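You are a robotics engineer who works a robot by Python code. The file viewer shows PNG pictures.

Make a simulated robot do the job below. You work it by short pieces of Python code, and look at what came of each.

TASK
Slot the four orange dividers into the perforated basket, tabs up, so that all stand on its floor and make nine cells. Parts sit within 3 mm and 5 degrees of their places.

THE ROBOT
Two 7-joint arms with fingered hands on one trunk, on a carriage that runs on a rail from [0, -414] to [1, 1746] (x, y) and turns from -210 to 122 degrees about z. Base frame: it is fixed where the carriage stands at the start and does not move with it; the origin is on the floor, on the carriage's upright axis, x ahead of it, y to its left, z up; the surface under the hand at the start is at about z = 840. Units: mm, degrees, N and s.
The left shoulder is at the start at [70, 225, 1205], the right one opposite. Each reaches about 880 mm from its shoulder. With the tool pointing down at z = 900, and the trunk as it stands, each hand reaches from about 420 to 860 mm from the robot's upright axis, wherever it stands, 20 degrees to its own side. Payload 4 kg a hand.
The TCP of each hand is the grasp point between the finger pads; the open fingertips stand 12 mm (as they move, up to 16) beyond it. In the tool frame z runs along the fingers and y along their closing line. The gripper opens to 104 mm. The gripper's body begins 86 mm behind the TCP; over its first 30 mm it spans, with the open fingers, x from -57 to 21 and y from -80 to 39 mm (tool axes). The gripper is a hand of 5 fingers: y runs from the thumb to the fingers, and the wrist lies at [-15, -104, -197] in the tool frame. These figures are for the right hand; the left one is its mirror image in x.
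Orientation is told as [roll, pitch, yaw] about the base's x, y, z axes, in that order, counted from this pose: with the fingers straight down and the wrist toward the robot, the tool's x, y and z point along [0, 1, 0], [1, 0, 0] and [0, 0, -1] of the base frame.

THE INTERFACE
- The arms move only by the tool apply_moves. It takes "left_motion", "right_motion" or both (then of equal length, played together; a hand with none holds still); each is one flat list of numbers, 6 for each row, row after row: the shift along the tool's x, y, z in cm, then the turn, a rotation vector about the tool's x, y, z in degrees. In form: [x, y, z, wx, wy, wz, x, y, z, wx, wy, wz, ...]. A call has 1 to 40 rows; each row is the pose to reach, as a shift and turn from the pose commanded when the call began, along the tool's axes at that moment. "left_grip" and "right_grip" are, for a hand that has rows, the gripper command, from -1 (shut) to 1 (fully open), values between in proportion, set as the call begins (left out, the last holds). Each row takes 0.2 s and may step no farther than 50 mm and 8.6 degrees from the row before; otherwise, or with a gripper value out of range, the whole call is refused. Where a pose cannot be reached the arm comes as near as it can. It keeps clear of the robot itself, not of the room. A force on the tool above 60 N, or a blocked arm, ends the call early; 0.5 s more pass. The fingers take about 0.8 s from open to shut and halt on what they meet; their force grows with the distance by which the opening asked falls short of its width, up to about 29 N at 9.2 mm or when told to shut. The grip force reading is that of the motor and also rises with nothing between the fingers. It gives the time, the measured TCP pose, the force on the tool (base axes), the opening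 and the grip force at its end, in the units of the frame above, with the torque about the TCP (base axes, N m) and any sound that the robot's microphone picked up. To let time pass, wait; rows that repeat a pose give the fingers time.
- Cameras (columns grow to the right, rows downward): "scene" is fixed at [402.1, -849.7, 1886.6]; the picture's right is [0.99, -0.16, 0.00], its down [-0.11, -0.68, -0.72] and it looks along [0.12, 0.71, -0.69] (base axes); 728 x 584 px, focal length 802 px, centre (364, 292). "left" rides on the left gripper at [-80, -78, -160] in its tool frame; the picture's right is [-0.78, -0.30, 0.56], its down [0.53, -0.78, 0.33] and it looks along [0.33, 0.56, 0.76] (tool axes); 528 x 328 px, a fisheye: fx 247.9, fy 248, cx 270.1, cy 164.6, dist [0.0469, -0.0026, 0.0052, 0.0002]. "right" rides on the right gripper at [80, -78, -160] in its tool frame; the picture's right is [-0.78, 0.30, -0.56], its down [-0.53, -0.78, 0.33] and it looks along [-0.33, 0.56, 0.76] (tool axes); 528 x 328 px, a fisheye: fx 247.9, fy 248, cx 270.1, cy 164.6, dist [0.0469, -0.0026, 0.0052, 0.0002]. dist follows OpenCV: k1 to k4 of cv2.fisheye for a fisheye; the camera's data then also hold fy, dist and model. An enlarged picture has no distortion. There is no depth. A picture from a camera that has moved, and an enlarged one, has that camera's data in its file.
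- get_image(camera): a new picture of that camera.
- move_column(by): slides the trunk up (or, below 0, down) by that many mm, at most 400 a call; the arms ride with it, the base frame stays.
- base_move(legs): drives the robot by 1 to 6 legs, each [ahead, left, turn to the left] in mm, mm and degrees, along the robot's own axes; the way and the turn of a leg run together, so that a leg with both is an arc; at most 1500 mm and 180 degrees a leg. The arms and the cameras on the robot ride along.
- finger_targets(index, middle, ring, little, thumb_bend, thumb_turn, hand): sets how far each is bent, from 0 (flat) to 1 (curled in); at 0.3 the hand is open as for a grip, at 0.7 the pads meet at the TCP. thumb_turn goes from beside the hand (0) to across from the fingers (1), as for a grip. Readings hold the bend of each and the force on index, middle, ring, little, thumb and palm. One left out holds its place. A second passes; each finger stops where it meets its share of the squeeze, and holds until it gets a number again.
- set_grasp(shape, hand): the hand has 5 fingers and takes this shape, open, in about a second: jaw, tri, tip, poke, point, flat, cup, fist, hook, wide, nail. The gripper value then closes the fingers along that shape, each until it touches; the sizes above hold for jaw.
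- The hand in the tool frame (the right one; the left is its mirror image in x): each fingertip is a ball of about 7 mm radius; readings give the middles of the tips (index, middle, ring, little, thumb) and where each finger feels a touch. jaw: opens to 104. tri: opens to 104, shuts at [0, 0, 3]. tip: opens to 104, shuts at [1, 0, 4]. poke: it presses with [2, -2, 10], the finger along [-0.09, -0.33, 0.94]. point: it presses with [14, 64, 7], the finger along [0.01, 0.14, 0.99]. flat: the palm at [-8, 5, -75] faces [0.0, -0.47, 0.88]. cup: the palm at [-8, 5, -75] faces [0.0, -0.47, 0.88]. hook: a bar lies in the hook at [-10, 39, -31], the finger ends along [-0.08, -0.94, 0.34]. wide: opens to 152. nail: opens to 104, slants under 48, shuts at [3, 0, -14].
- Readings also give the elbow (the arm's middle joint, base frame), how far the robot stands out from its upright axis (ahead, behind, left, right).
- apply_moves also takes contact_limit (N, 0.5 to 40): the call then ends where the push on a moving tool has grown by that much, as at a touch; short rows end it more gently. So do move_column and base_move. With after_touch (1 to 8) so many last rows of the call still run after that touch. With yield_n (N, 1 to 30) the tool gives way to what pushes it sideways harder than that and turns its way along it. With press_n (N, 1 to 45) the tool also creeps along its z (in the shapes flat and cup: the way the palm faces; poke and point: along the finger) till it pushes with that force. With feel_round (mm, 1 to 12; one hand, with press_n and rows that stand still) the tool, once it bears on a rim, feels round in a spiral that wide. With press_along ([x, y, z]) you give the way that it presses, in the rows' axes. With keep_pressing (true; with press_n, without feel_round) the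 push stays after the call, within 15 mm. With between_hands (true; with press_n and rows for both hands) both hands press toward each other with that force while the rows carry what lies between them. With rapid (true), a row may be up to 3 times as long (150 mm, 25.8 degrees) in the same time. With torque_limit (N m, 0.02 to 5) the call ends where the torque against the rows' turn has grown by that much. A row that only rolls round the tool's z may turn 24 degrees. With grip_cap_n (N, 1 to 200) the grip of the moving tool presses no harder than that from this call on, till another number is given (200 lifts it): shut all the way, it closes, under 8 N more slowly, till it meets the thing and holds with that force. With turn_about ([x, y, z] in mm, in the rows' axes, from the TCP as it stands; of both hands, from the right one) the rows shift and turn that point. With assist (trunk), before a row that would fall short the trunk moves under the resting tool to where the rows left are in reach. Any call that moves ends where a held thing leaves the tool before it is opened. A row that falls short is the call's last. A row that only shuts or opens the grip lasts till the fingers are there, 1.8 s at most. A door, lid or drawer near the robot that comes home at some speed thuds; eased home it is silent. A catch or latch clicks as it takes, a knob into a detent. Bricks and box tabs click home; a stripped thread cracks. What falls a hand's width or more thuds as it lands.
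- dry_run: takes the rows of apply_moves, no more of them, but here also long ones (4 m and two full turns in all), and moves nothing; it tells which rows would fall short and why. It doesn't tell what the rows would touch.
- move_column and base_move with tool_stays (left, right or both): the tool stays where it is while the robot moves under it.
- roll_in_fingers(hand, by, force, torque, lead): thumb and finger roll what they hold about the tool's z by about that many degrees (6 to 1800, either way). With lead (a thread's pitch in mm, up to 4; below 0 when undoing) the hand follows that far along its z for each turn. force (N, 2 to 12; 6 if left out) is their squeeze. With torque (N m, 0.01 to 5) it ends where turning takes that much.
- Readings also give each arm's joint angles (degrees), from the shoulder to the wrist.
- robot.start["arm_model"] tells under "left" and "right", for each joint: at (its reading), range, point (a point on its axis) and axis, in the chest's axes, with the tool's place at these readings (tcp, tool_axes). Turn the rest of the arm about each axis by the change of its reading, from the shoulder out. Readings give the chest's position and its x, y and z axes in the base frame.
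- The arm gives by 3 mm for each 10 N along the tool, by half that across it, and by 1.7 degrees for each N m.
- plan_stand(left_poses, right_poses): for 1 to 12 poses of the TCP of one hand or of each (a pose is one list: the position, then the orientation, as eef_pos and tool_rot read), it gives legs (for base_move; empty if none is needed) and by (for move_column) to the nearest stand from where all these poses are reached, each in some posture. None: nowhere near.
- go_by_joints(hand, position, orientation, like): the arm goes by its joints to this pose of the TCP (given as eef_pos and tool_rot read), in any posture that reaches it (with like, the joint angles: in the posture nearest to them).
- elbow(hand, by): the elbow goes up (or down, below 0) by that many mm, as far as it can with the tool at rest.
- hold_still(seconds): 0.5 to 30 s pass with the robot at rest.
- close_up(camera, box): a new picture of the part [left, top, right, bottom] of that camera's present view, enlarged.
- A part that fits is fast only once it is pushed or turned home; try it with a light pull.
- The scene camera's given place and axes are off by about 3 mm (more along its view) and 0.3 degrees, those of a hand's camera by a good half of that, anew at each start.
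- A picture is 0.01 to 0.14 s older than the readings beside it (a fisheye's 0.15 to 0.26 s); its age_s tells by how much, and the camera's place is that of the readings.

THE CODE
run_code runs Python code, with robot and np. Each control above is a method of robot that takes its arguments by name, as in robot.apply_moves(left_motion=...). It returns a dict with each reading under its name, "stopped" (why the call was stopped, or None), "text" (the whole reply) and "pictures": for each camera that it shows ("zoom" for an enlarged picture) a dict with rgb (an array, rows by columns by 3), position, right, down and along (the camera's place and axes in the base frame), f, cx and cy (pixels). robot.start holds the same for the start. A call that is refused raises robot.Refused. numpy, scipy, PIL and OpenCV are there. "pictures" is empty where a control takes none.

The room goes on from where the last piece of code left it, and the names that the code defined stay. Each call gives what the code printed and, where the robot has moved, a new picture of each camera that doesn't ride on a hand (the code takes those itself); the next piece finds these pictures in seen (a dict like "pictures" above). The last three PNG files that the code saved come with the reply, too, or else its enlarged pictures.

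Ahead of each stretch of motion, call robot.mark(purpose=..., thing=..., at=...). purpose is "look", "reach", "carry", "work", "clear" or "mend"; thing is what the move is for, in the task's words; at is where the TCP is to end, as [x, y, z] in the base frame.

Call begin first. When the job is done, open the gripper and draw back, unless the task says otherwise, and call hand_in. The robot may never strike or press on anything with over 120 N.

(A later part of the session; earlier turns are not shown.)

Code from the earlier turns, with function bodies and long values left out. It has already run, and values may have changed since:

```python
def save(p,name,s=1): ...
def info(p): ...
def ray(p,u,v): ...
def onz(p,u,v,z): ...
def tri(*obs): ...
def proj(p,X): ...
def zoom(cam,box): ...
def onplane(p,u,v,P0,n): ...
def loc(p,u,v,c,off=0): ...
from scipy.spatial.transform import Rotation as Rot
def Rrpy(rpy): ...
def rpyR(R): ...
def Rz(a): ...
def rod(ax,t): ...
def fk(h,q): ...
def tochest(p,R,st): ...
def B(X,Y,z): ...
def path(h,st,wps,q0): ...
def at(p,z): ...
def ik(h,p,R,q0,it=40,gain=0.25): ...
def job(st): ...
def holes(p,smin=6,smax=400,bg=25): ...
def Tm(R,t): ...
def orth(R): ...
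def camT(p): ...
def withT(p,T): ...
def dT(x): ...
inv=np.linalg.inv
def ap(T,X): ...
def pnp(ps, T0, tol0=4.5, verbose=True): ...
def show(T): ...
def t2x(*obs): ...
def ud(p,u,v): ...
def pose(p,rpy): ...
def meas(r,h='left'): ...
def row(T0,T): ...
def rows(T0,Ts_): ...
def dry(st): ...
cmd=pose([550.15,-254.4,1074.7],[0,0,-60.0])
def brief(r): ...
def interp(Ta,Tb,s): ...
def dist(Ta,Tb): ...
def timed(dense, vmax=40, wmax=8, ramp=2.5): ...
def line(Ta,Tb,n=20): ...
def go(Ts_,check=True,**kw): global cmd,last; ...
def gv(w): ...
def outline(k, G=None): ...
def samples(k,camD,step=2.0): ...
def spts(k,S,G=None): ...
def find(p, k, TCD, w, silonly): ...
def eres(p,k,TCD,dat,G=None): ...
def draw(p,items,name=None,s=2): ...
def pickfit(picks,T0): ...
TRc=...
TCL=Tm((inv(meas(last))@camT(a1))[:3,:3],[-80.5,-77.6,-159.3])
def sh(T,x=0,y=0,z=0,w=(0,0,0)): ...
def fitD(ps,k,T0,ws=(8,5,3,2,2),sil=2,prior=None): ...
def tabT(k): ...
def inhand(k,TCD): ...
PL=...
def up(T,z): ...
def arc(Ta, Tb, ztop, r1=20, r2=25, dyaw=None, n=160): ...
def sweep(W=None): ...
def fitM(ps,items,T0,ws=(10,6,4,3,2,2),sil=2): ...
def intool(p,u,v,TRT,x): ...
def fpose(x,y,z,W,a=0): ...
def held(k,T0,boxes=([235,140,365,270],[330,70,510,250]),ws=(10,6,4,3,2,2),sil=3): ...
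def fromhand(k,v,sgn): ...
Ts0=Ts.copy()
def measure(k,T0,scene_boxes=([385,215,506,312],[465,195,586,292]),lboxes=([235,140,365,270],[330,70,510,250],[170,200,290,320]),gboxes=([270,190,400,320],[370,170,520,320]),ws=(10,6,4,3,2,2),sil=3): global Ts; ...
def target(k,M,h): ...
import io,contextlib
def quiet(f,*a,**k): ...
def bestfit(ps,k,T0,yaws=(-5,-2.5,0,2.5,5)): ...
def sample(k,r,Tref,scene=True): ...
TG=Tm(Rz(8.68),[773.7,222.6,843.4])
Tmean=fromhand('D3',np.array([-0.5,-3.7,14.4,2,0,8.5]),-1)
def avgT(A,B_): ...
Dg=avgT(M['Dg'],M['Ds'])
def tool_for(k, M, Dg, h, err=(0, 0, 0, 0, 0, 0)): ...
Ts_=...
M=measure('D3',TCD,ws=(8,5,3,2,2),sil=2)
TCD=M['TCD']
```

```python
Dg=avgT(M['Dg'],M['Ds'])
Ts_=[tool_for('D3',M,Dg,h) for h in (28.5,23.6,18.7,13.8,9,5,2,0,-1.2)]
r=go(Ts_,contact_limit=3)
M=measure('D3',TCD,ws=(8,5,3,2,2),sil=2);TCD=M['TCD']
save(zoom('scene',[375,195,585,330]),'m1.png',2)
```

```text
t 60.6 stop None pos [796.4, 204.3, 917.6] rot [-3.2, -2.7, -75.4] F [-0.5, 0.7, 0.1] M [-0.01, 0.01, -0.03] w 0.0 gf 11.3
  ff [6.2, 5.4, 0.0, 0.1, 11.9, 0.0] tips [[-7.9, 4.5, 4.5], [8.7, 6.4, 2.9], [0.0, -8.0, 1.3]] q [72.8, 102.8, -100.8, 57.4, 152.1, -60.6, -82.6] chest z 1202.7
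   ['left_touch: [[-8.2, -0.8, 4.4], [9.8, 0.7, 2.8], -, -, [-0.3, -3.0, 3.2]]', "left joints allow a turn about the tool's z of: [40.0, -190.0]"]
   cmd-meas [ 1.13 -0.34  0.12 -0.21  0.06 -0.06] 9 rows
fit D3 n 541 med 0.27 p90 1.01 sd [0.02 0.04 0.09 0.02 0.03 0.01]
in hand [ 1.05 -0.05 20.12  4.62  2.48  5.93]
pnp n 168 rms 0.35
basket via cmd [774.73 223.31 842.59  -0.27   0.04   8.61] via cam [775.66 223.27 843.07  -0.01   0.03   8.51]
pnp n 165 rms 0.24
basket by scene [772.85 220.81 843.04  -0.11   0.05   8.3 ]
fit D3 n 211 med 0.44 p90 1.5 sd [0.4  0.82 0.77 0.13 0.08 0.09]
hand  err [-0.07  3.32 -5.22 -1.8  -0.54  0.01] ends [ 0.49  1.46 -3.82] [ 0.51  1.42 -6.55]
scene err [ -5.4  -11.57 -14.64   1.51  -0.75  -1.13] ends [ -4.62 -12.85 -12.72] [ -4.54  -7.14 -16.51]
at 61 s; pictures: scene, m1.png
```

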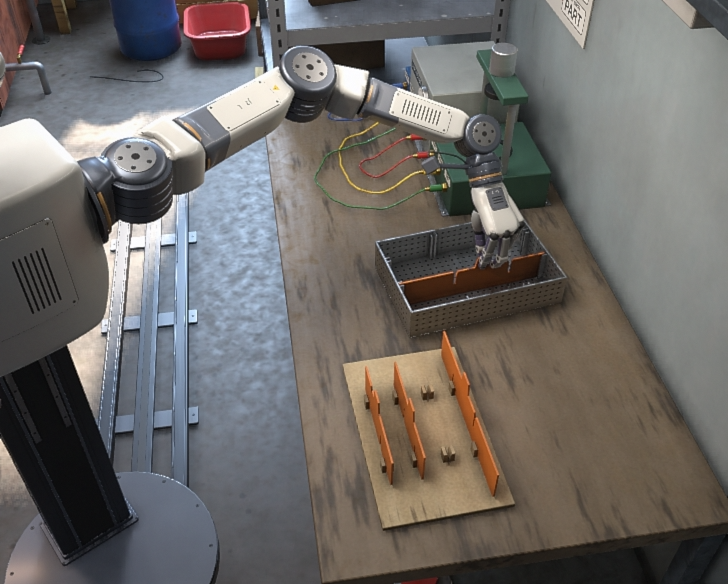

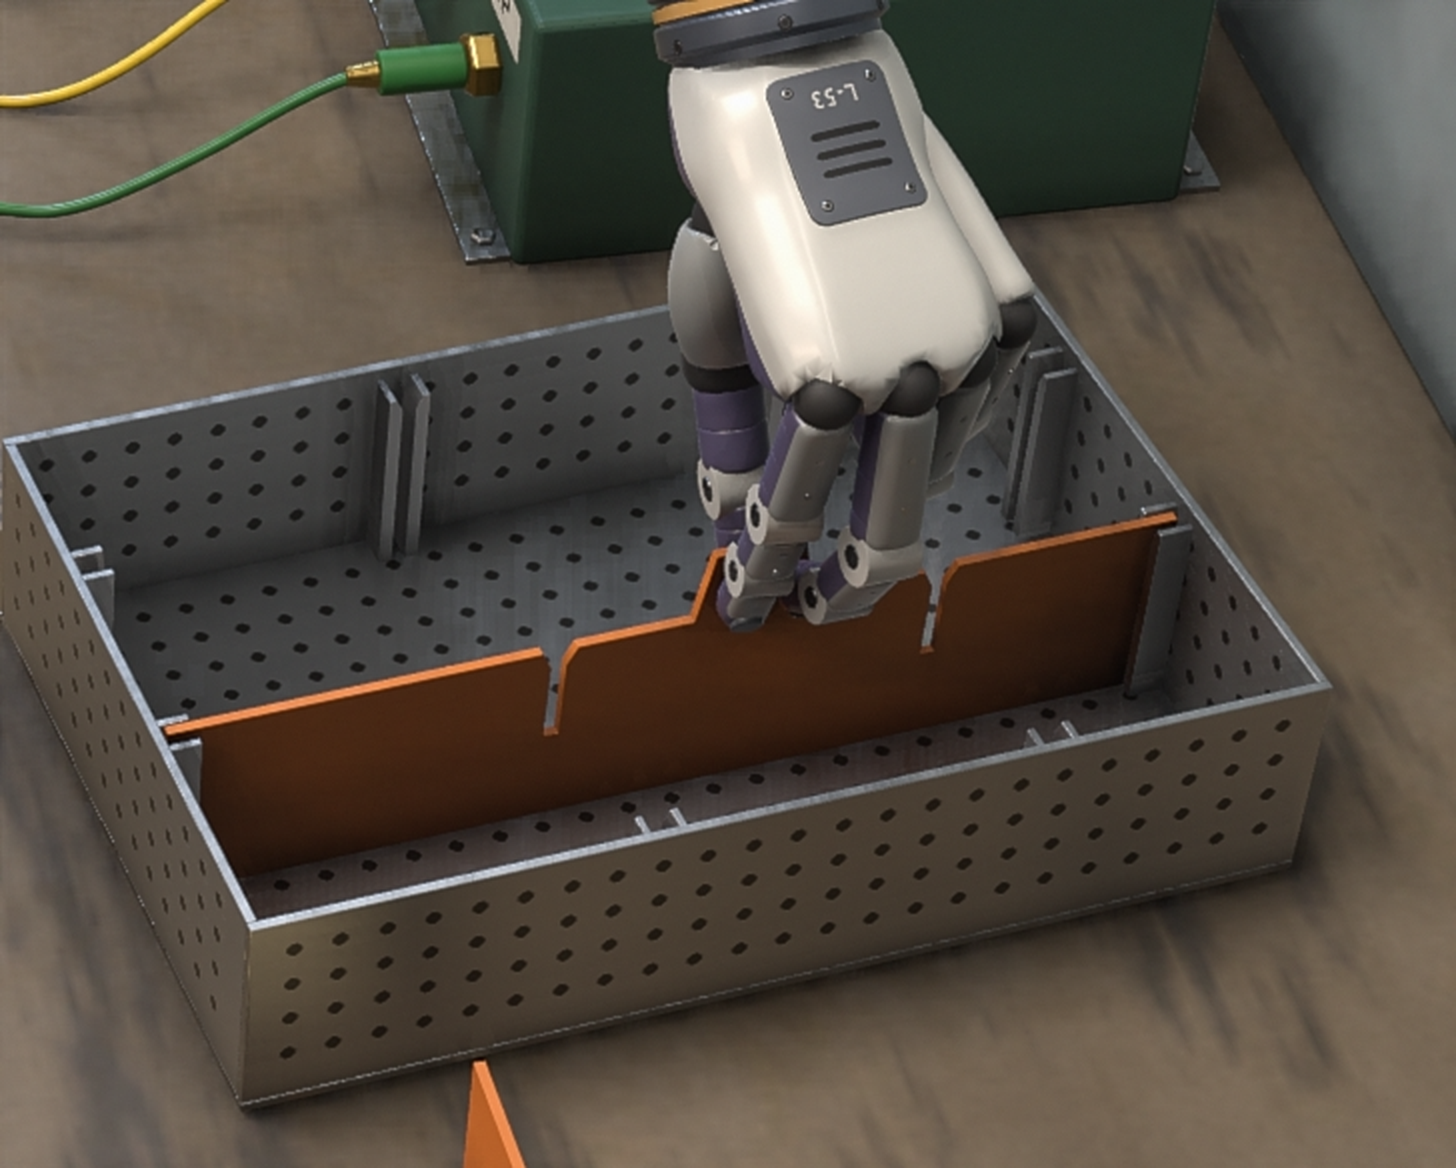

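```python
def checkseat(ks,boxes=([385,215,506,312],[465,195,586,292])):
    ss=[zoom('scene',b) for b in boxes];out={}
    for k in ks:
        T=fitD(ss,k,inv(Ts0)@PL[k],ws=(4,3,2,2),sil=0);out[k]=Ts0@T;print(k,'seat err (scene)',show(inv(PL[k])@Ts0@T))
    return ss,out
ss,o=checkseat(['D3'])
T=fitD(M['ps'],'D3',inv(M['Tl'])@PL['D3'],ws=(5,3,2,2),sil=0);print(show(inv(PL['D3'])@M['Tl']@T),inhand('D3',T))
draw(ss[1],[('D3',inv(Ts0)@PL['D3'])],'m1.png')
print(last['left_bend'])
r=robot.finger_targets(ring=1.0,little=1.0,hand='left');brief(r);print(r['left_bend'],r['left_shape'])
ps=[zoom('left',b) for b in ([235,140,365,270],[330,70,510,250],[170,200,290,320])]
T=fitD(ps,'D3',T,ws=(5,3,2,2),sil=0);print(inhand('D3',T))
```

```text
fit D3 n 538 med 0.23 p90 0.28 sd [0.2  0.38 0.39 0.02 0.03 0.03]
D3 seat err (scene) [ 0.72  0.54  0.63 -0.82 -0.27  0.06]
fit D3 n 522 med 0.25 p90 0.51 sd [0.03 0.05 0.11 0.02 0.06 0.03]
[ 0.8   0.52  1.08 -1.   -0.41  0.08] [ 0.14 -2.66 13.68  3.82  2.57  5.88]
[0.7, 0.71, 1.0, 1.0, 0.69, 1.0]
t 61.5 stop None pos [796.4, 204.4, 917.6] rot [-3.2, -2.7, -75.4] F [-0.3, -0.7, 0.1] M [-0.04, -0.04, 0.0] w 0.0 gf 11.8
  ff [6.4, 5.6, 0.1, 0.1, 11.9, 0.1] tips [[-7.9, 4.5, 4.5], [8.7, 6.4, 2.9], [0.0, -8.0, 1.3]] q [72.8, 102.8, -100.8, 57.4, 152.1, -60.6, -82.6] chest z 1202.7
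   ['left_touch: [[-7.8, -1.0, 4.2], [9.9, 0.5, 3.8], -, -, [0.7, -3.8, 2.8]]']
[0.7, 0.71, 1.0, 1.0, 0.69, 1.0] fingers
fit D3 n 524 med 0.23 p90 0.47 sd [0.03 0.05 0.11 0.02 0.06 0.02]
[ 0.21 -2.69 13.55  3.87  3.09  5.89]
at 62 s; pictures: scene, m1.png
```

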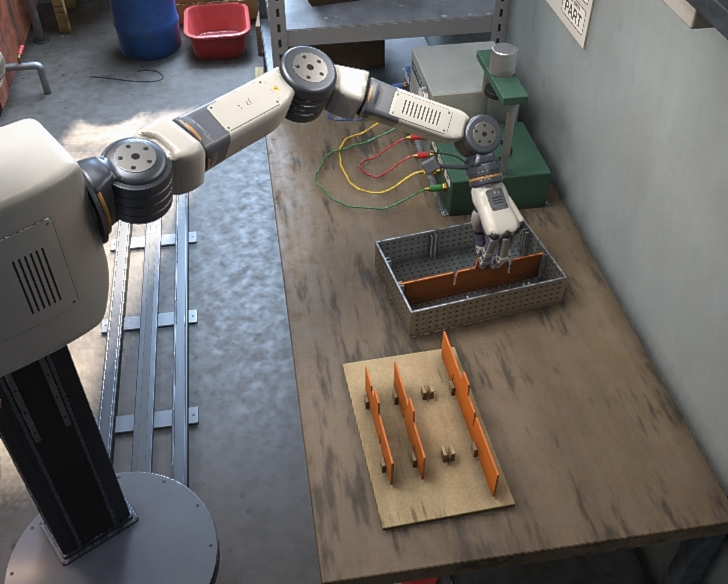

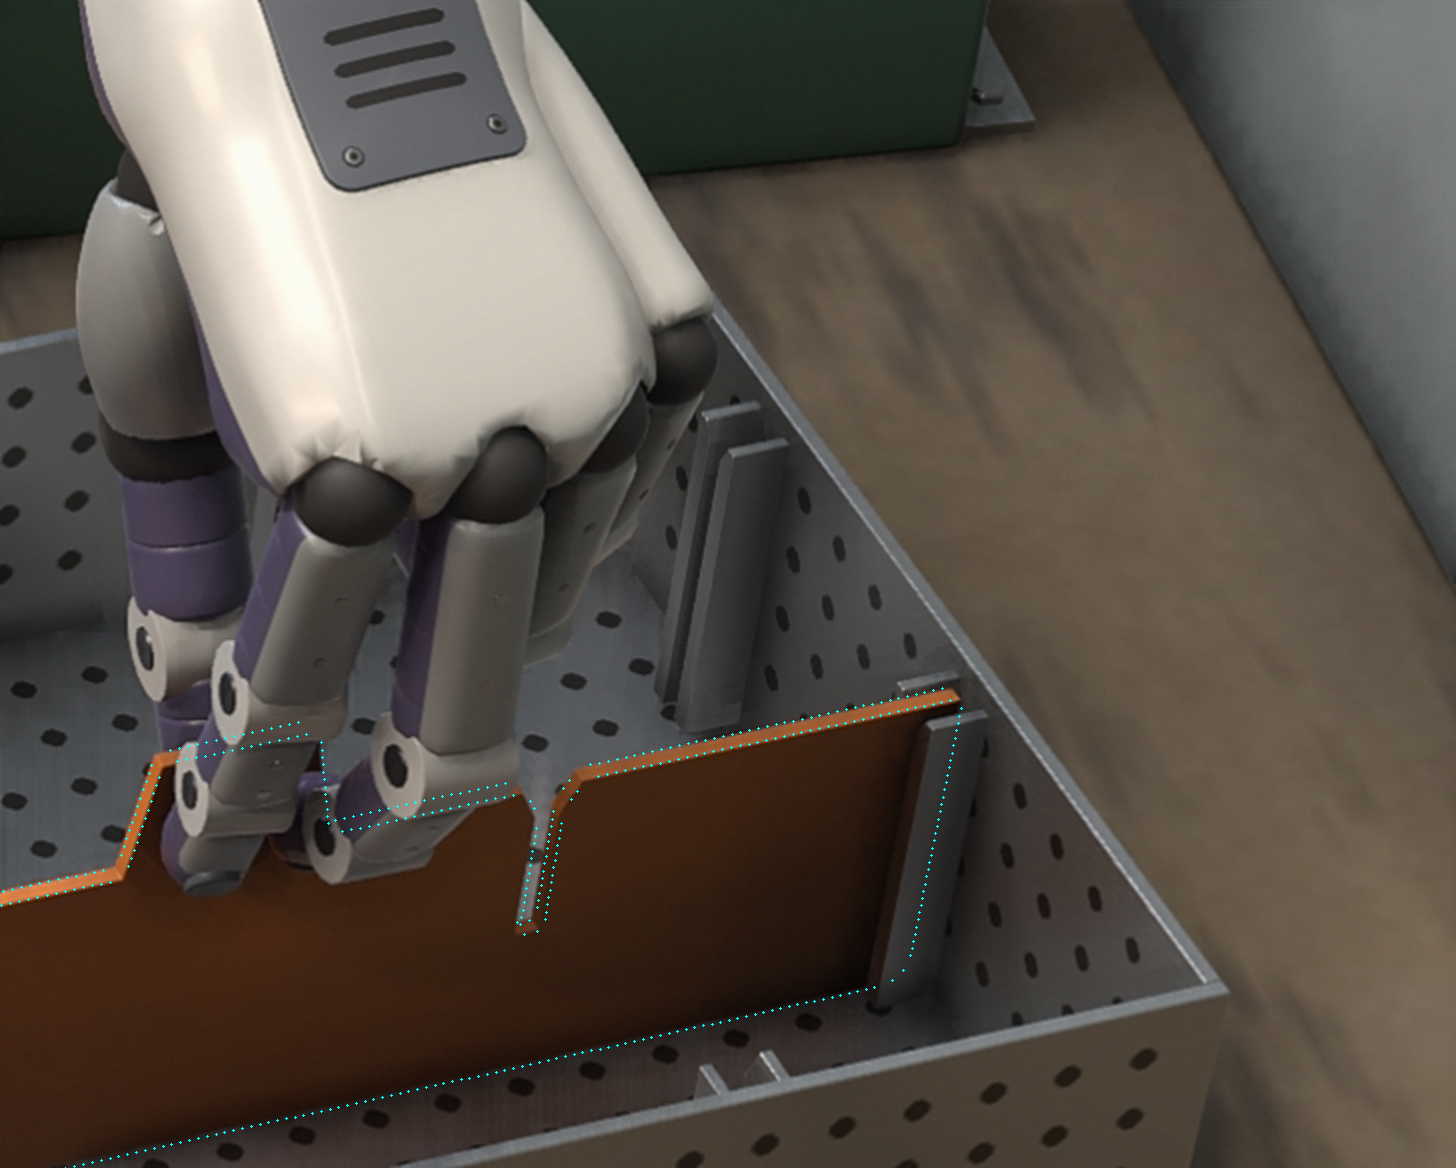

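```python
TG=Tm(Rz(8.65),[773.9,223.2,843.7])
Tu=up(cmd,34)
robot.mark(purpose='clear',thing='long divider with both slits up',at=[float(v) for v in Tu[:3,3]])
r=go([cmd.copy(),cmd.copy(),up(cmd,5),up(cmd,18),Tu],left_grip=gv(26))
print(r['left_shape'],r['left_fingertips'])
assert r['left_grip_width']>18 and max(r['left_finger forces'])<0.5 and r['left_shape']=='tri'
W=Tm(Rz(92.55),[642.8,-97.3,907.8])
Th=Tm(Rrpy([0,0,2.55]),ap(W,[13,96,50]))
robot.mark(purpose='reach',thing='short divider with one slit up and one down',at=[float(v) for v in ap(W,[13,96,13])])
r=go(timed(arc(cmd,Th,985,r1=25,r2=25),vmax=40,wmax=8))
b1=zoom('left',[235,140,365,270]);b2=zoom('left',[330,70,510,250]);b3=zoom('left',[240,40,420,200])
G0=inv(TCL)@inv(cmd)@W
G1=fitM([b1,b2,b3],[(k,TRc[k]) for k in ('D2','D4','D1')],G0,ws=(14,10,6,4,3,2,2),sil=3)
print('rack via cmd',show(cmd@TCL@G1),'via cam',show(camT(b1)@G1));print(inhand('D1',G1@TRc['D1']))
draw(b1,[(k,G1@TRc[k]) for k in ('D2','D4','D1')],'a1.png')
ss,o=checkseat(['D3'])
```

```text
t 63.8 stop None pos [798.0, 205.3, 951.4] rot [-3.2, -2.6, -75.4] F [0.1, 0.6, 0.5] M [0.01, 0.0, 0.0] w 27.7 gf 0.0
  ff [0.1, 0.0, 0.1, 0.0, 0.0, 0.1] tips [[-8.3, 20.0, 4.0], [9.2, 20.0, 4.0], [0.0, -21.2, 2.9]] q [71.8, 104.9, -93.5, 59.1, 146.4, -63.6, -77.6] chest z 1202.7
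   ["left joints allow a turn about the tool's z of: [40.0, -200.0]"]
   cmd-meas [-0.68  0.24  0.05 -0.31  0.06 -0.06] 5 rows
tri [[-8.3, 20.0, 4.0], [9.2, 20.0, 4.0], [24.7, -6.4, -54.3], [36.3, -8.2, -61.7], [0.0, -21.2, 2.9]]
t 67.2 stop None pos [546.4, -86.7, 957.7] rot [-0.1, 0.2, 2.4] F [0.4, -0.2, -0.4] M [0.01, 0.03, 0.01] w 27.7 gf 0.1
  ff [0.0, 0.0, 0.1, 0.0, 0.1, 0.1] tips [[-8.3, 20.0, 4.0], [9.2, 20.0, 4.0], [0.0, -21.2, 2.9]] q [38.7, 70.1, -42.7, 131.1, 41.2, -112.0, 106.0] chest z 1203.3
   ["left joints allow a turn about the tool's z of: [270.0, -60.0]"]
   cmd-meas [-1.88 -0.16 -0.1  -0.2   0.1  -0.15] 13 rows
fitM n 1784 med 0.25 p90 0.5
rack via cmd [643.34 -94.49 907.42  -0.01  -0.09  92.69] via cam [643.48 -92.89 906.77   0.26  -0.15  92.45]
[ 2.53  0.61 50.38 -0.09  0.09 -0.12]
fit D3 n 658 med 0.24 p90 0.25 sd [0.18 0.34 0.33 0.02 0.03 0.03]
D3 seat err (scene) [ 0.85 -0.23  0.31  0.09 -0.02  0.01]
at 67 s; pictures: scene, a1.png
```

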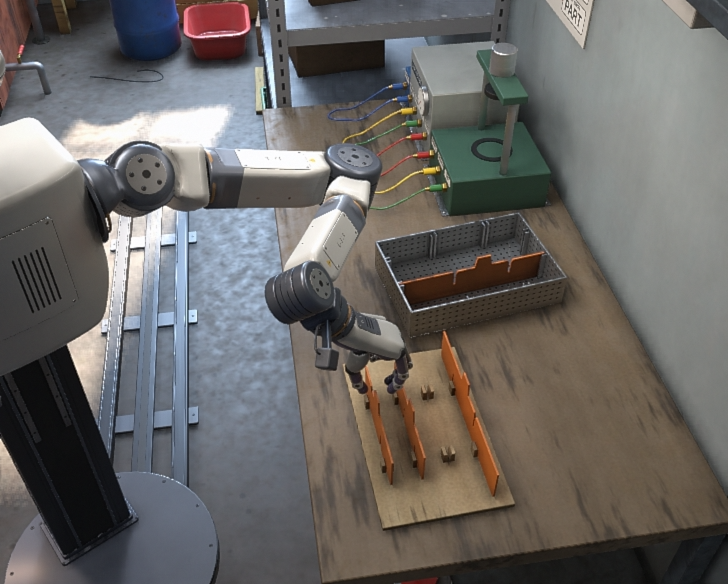

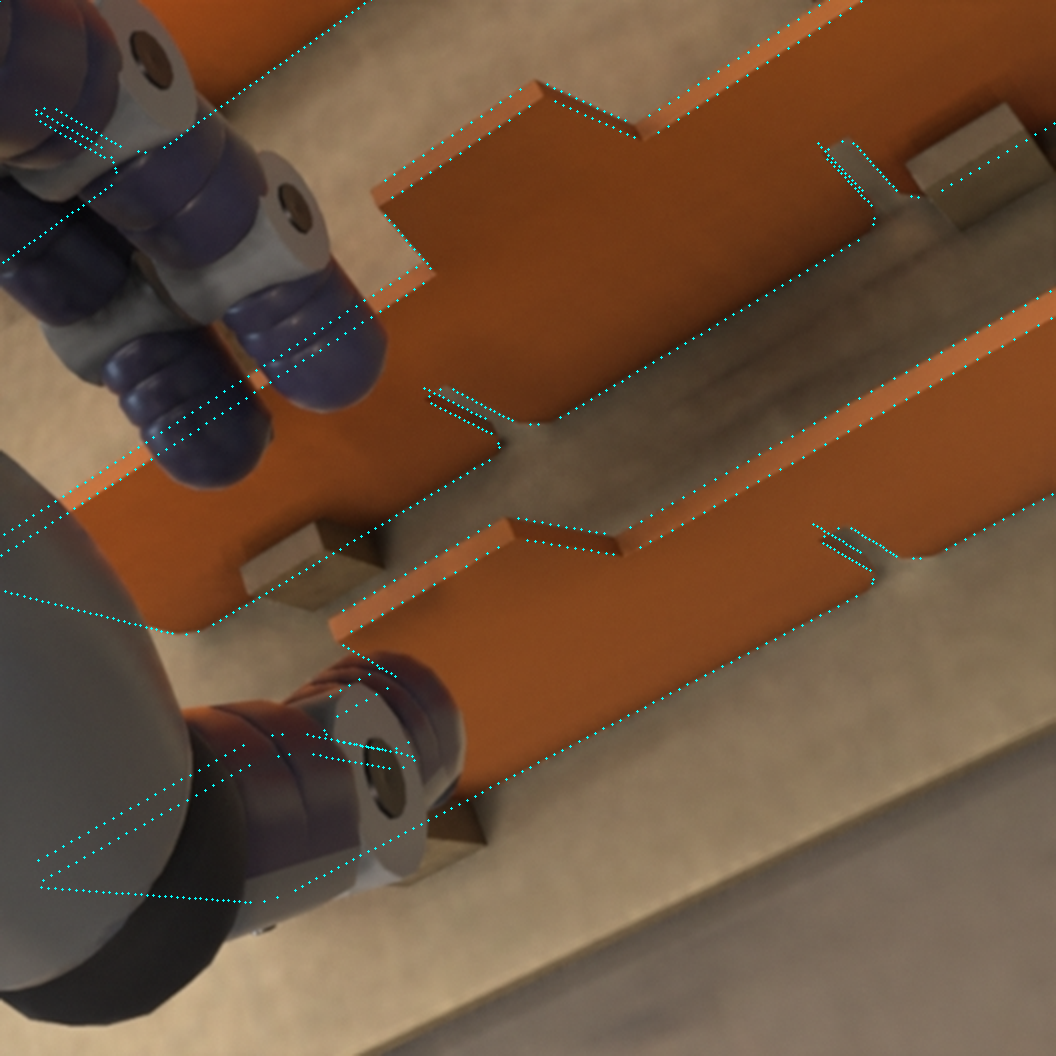

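```python
Tg=sh(cmd,1.0,0.6,37.4)
r=go(timed(line(cmd,Tg),vmax=14,ramp=1.5))
r=go([cmd.copy()],left_grip=-1,grip_cap_n=10)
TCD=inv(TCL)@inv(dT(np.r_[1.0,0.6,37.4,0,0,0]))@TCL@G1@TRc['D1']
ps,TCD=held('D1',TCD)
draw(ps[0],[('D1',TCD)],'a1.png');print(r['left_bend'])
```

```text
t 68.7 stop None pos [544.9, -87.6, 920.0] rot [0.1, 0.2, 2.3] F [0.6, -0.3, 0.3] M [0.02, 0.02, -0.03] w 27.7 gf 0.1
  ff [0.1, 0.0, 0.0, 0.0, 0.0, 0.0] tips [[-8.3, 20.0, 4.0], [9.2, 20.0, 4.0], [0.0, -21.2, 2.9]] q [34.3, 69.7, -45.2, 129.6, 36.5, -107.4, 107.9] chest z 1203.3
   ["left joints allow a turn about the tool's z of: [80.0, -60.0]"]
   cmd-meas [-0.04  1.97 -0.41 -0.2  -0.1  -0.25] 5 rows
t 70.5 stop None pos [545.0, -87.6, 919.9] rot [0.2, 0.2, 2.3] F [-0.8, 0.5, -0.1] M [0.0, -0.01, 0.02] w 0.3 gf 9.9
  ff [4.4, 5.0, 0.1, 0.0, 9.3, 0.0] tips [[-8.5, 6.3, 4.1], [9.7, 4.7, 4.3], [-0.3, -8.4, 2.7]] q [34.3, 69.7, -45.3, 129.6, 36.5, -107.4, 107.9] chest z 1203.3
   ['left_touch: [[-8.7, 0.5, 3.8], [8.8, -0.5, 3.7], -, -, [-0.2, -3.0, 3.4]]', "left joints allow a turn about the tool's z of: [80.0, -60.0]"]
   cmd-meas [-0.03  1.87 -0.51 -0.2  -0.2  -0.25] 1 rows
fit D1 n 345 med 0.04 p90 0.39 sd [0.02 0.03 0.06 0.01 0.03 0.01]
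in hand [ 1.85 -1.2  11.   -1.2  -0.3  -0.51]
[0.7, 0.7, 0.98, 0.99, 0.7, 1.0]
at 70 s; pictures: scene, a1.png
```

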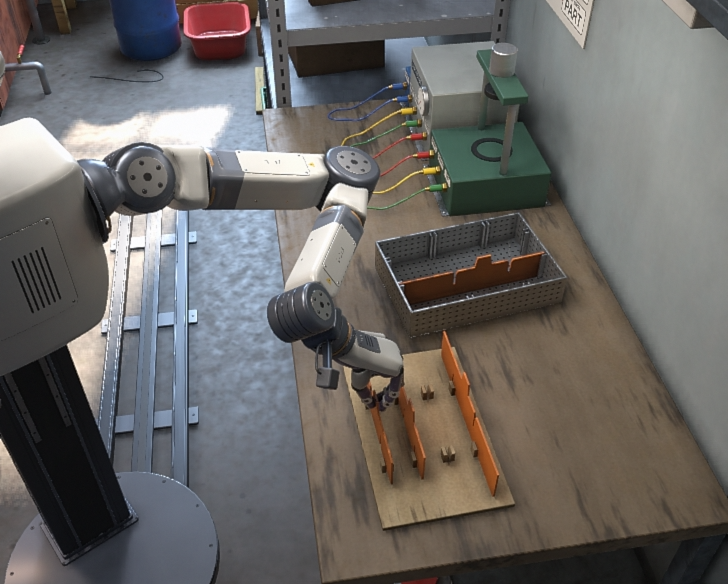

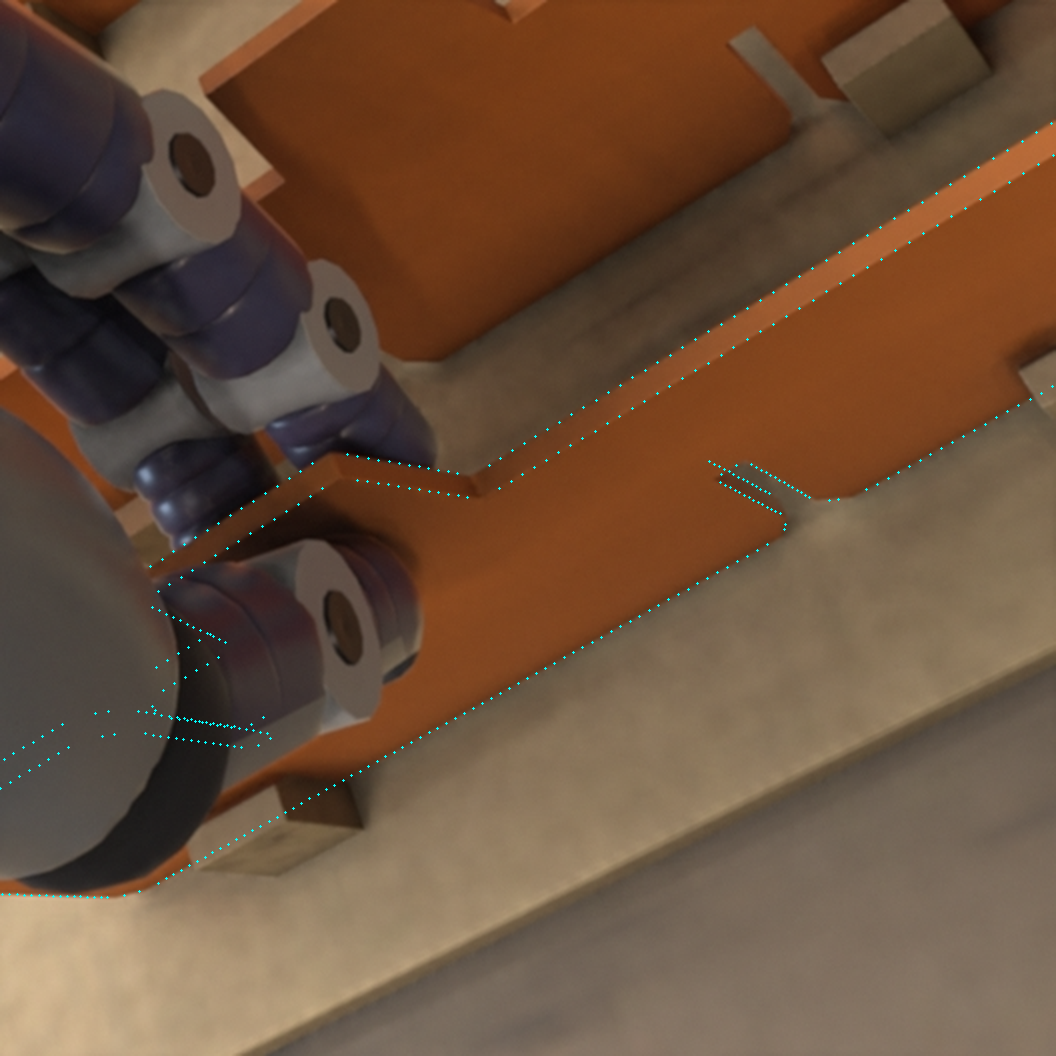

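```python
robot.mark(purpose='carry',thing='short divider with one slit up and one down',at=[846,248,915])
r=robot.finger_targets(ring=1.0,little=1.0,hand='left');brief(r)
assert r['left_finger forces'][4]>6
Ttar=up(TG@PL['D1'],73)@inv(TCL@TCD);Ttar=pose(Ttar[:3,3],[0,0,rpyR(Ttar[:3,:3])[2]]);print(Ttar[:3,3],rpyR(Ttar[:3,:3]))
first=[up(cmd,z) for z in (2,7,14,22,32)]
r=go(first,contact_limit=None) if False else go(first)
ps,TCD=held('D1',TCD)
```

```text
t 71.4 stop None pos [545.1, -87.7, 919.7] rot [0.1, 0.2, 2.3] F [-0.3, -0.1, 0.9] M [-0.02, -0.01, -0.03] w 1.0 gf 9.0
  ff [4.4, 5.1, 0.1, 0.0, 9.4, 0.0] tips [[-8.5, 6.3, 4.1], [9.7, 4.7, 4.3], [-0.3, -8.4, 2.7]] q [34.3, 69.7, -45.3, 129.5, 36.5, -107.4, 107.9] chest z 1203.3
   ['left_touch: [[-9.1, 1.8, 3.9], [8.9, -0.2, 3.2], -, -, [-0.4, -1.7, 2.6]]']
[847.19 248.19 987.66] [0.   0.   8.14]
t 72.8 stop None pos [545.8, -87.5, 952.6] rot [0.2, 0.2, 2.3] F [-0.9, -0.6, -0.3] M [-0.02, 0.03, -0.04] w 1.1 gf 8.9
  ff [4.6, 4.6, 0.0, 0.1, 9.4, 0.1] tips [[-8.5, 6.3, 4.1], [9.7, 4.7, 4.3], [-0.3, -8.4, 2.7]] q [37.5, 70.2, -42.3, 131.0, 40.7, -111.4, 106.0] chest z 1203.3
   ['left_touch: [[-8.5, 1.3, 4.7], [8.9, -0.2, 3.9], -, -, [-0.6, -1.0, 3.2]]', "left joints allow a turn about the tool's z of: [270.0, -60.0]"]
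   cmd-meas [-0.1   1.07  0.2  -0.2  -0.2  -0.25] 5 rows
fit D1 n 373 med 0.23 p90 0.27 sd [0.02 0.02 0.05 0.01 0.03 0.01]
in hand [ 1.9  -1.28 11.01  0.57 -0.24 -1.59]
at 73 s; pictures: scene, 222_zoom.png, 223_zoom.png
```

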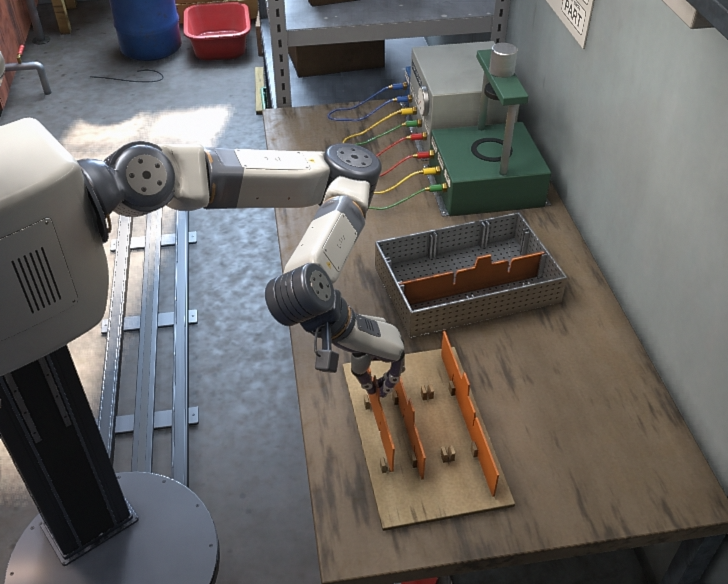

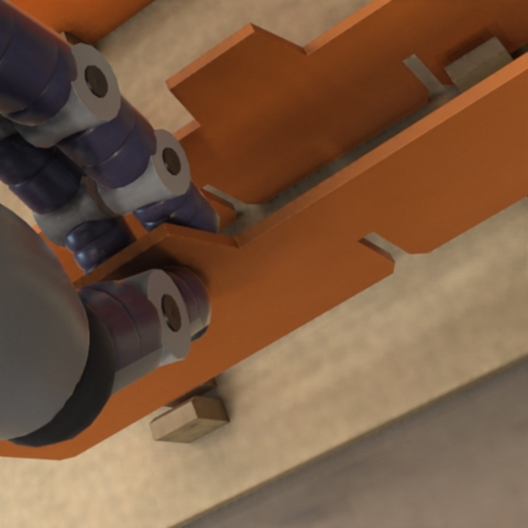

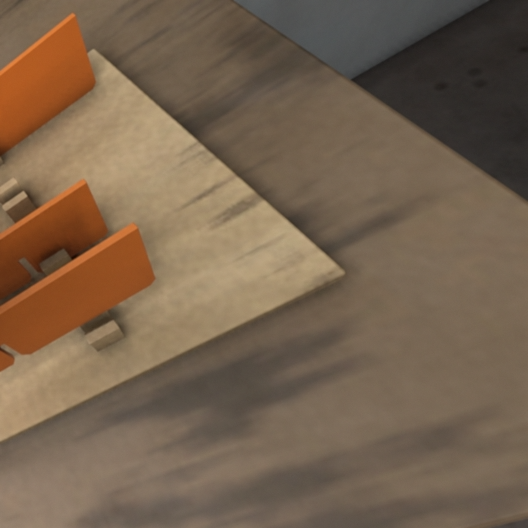

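```python
Ttar=up(TG@PL['D1'],71)@inv(TCL@TCD);print(Ttar[:3,3],rpyR(Ttar[:3,:3]))
r=go(timed(arc(cmd,Ttar,1020,r1=14,r2=22),vmax=28,wmax=6,ramp=3.5))
M=measure('D1',TCD,scene_boxes=([455,195,576,292],),gboxes=([230,200,360,328],[330,130,500,300]));TCD=M['TCD']
lp=robot.get_image(camera='left')['pictures']['left'];save(lp,'l.png',2);draw(M['ss'][0],[('D1',M['Tsd'])],'m1.png')
```

```text
[846.91 248.08 985.71] [ 0.24 -0.57  7.06]
t 77.6 stop None pos [846.4, 247.5, 984.8] rot [0.2, -0.8, 7.0] F [-0.1, -0.9, -0.7] M [-0.03, 0.05, 0.02] w 1.1 gf 9.5
  ff [4.6, 4.7, 0.0, 0.1, 9.3, 0.1] tips [[-8.5, 6.3, 4.1], [9.7, 4.7, 4.3], [-0.3, -8.4, 2.7]] q [49.5, 113.2, -74.9, 83.1, 76.5, -42.5, 54.5] chest z 1205.5
   ['left_touch: [[-8.8, 0.8, 2.6], [9.3, 1.1, 3.7], -, -, [-0.5, -1.6, 3.5]]', "left joints allow a turn about the tool's z of: [90.0, -110.0]"]
   cmd-meas [ 0.52  0.59 -0.9   0.23  0.04 -0.06] 23 rows
fit D1 n 477 med 0.25 p90 0.52 sd [0.02 0.02 0.05 0.01 0.02 0.01]
in hand [ 1.68 -1.43 11.04  1.69 -0.04 -1.9 ]
pnp n 182 rms 0.27
basket via cmd [772.5  225.13 841.29   0.15   0.02   8.68] via cam [773.6  224.63 839.9    0.14   0.05   8.56]
pnp n 118 rms 0.22
basket by scene [772.83 220.71 843.18  -0.12   0.07   8.3 ]
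fit D1 n 387 med 0.24 p90 0.51 sd [0.49 0.32 0.47 0.02 0.03 0.02]
hand  err [-2.03 -0.96 73.35  1.1  -0.06  0.28] ends [-1.97  0.65 73.46] [-1.97 -0.28 73.26]
scene err [-2.76 -0.48 70.89  0.97 -0.2   0.29] ends [-2.56  1.02 71.24] [-2.55  0.06 70.57]
at 78 s; pictures: scene, l.png, m1.png
```

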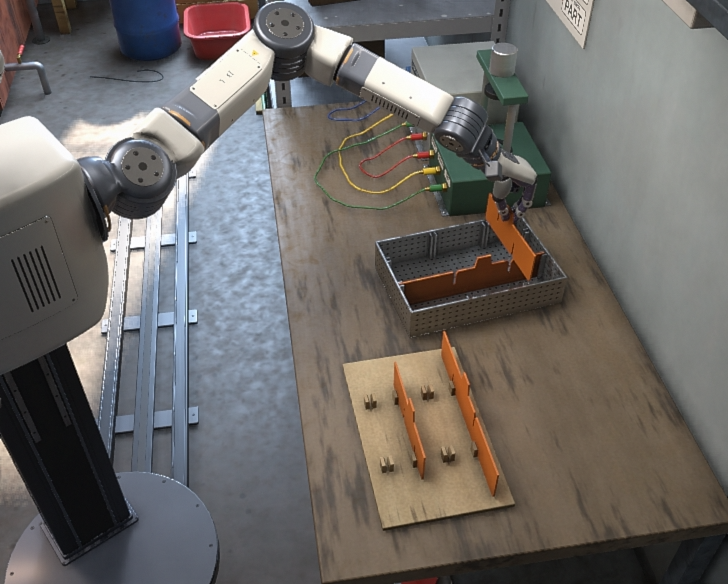

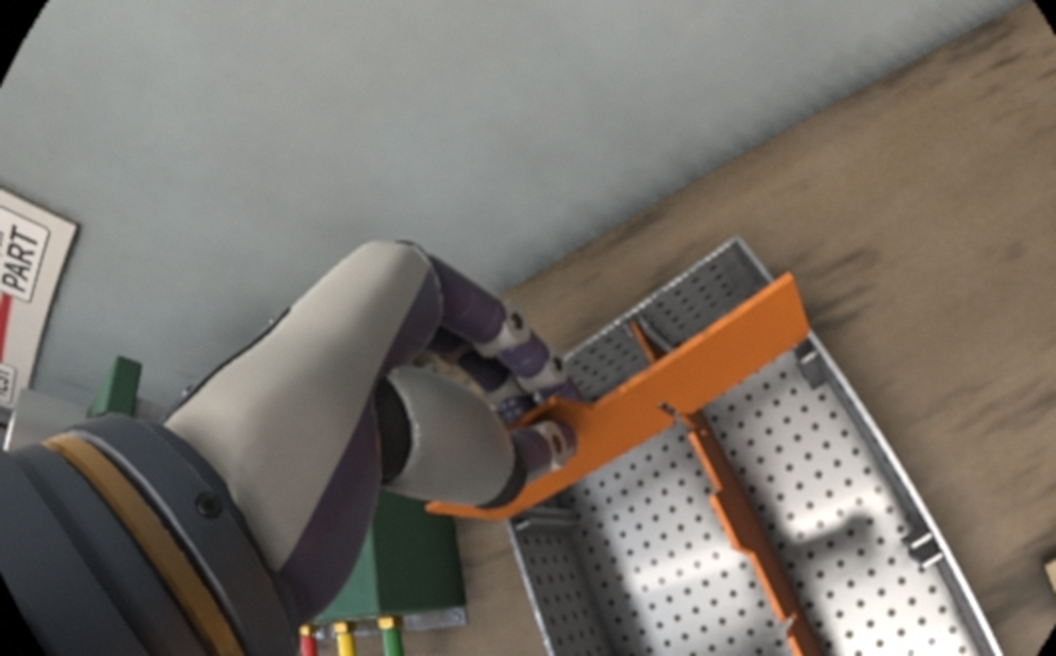

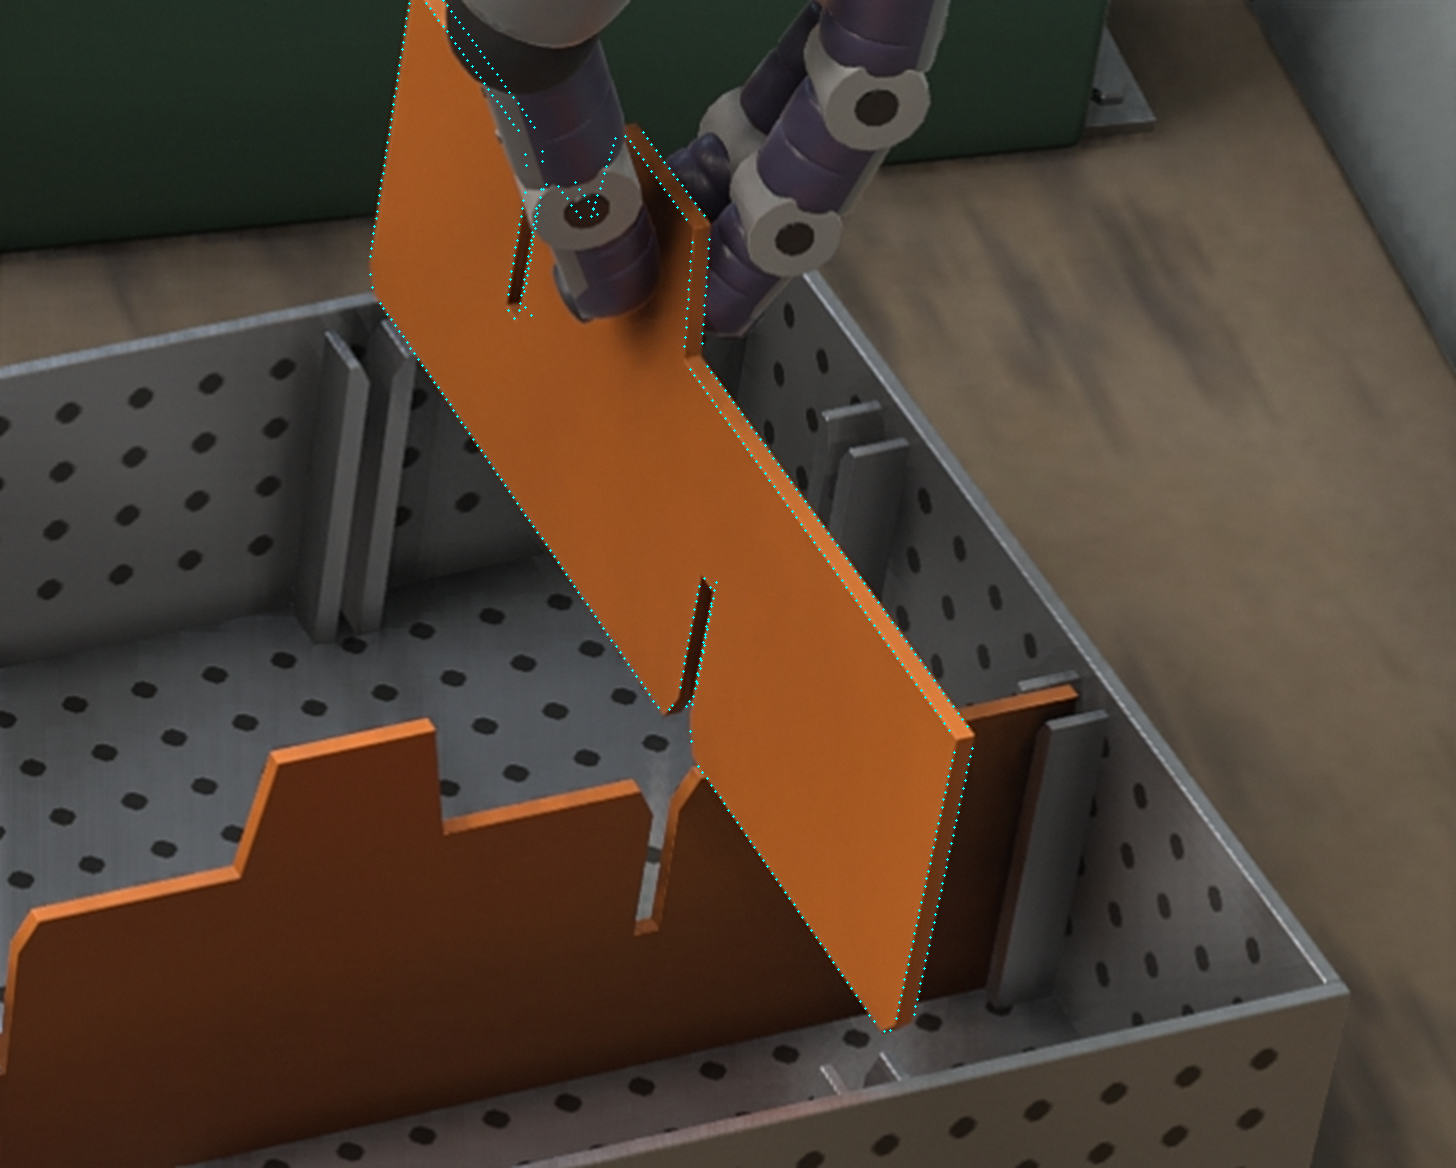

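```python
def fuse(k,M):
    a=show(inv(PL[k])@M['Dg']);b=show(inv(PL[k])@M['Ds']);m=(a+b)/2;m[2]=b[2]
    return PL[k]@Tm(Rot.from_euler('xyz',m[3:],degrees=True).as_matrix(),m[:3])
Dg=fuse('D1',M);er=(0,0.3,0,0,0,0)
hs=[69,66.5,63]+list(np.arange(58.5,4,-4.8))+[2.5,0,-1.5]
r=go([tool_for('D1',M,Dg,h,er) for h in hs],contact_limit=4)
ss,o=checkseat(['D3','D1']);draw(ss[1],[('D1',inv(Ts0)@PL['D1'])],'m1.png')
```

```text
t 81.6 stop None pos [844.7, 250.4, 914.8] rot [0.0, -1.8, 6.5] F [-0.1, -0.9, 2.4] M [0.01, -0.03, 0.0] w 1.0 gf 9.6
  ff [4.6, 5.0, 0.1, 0.1, 9.9, 0.1] tips [[-8.5, 6.3, 4.1], [9.7, 4.7, 4.3], [-0.3, -8.4, 2.7]] q [47.9, 109.0, -84.5, 81.7, 68.8, -31.9, 65.0] chest z 1205.3
   ['left_touch: [[-8.9, -0.1, 3.5], [9.1, 0.3, 4.2], -, -, [0.0, -2.4, 2.9]]', "left joints allow a turn about the tool's z of: [10.0, -110.0]"]
   cmd-meas [ 0.01  0.55  1.49  0.2   0.16 -0.28] 18 rows
fit D3 n 614 med 0.22 p90 0.29 sd [0.19 0.35 0.34 0.02 0.05 0.05]
D3 seat err (scene) [ 0.58 -0.56 -0.03  0.1  -0.1   0.1 ]
fit D1 n 327 med 0.25 p90 0.81 sd [0.85 0.52 0.84 0.03 0.04 0.03]
D1 seat err (scene) [ 2.05 -0.29 -1.01  0.41  0.23 -0.16]
at 82 s; pictures: scene, m1.png
```

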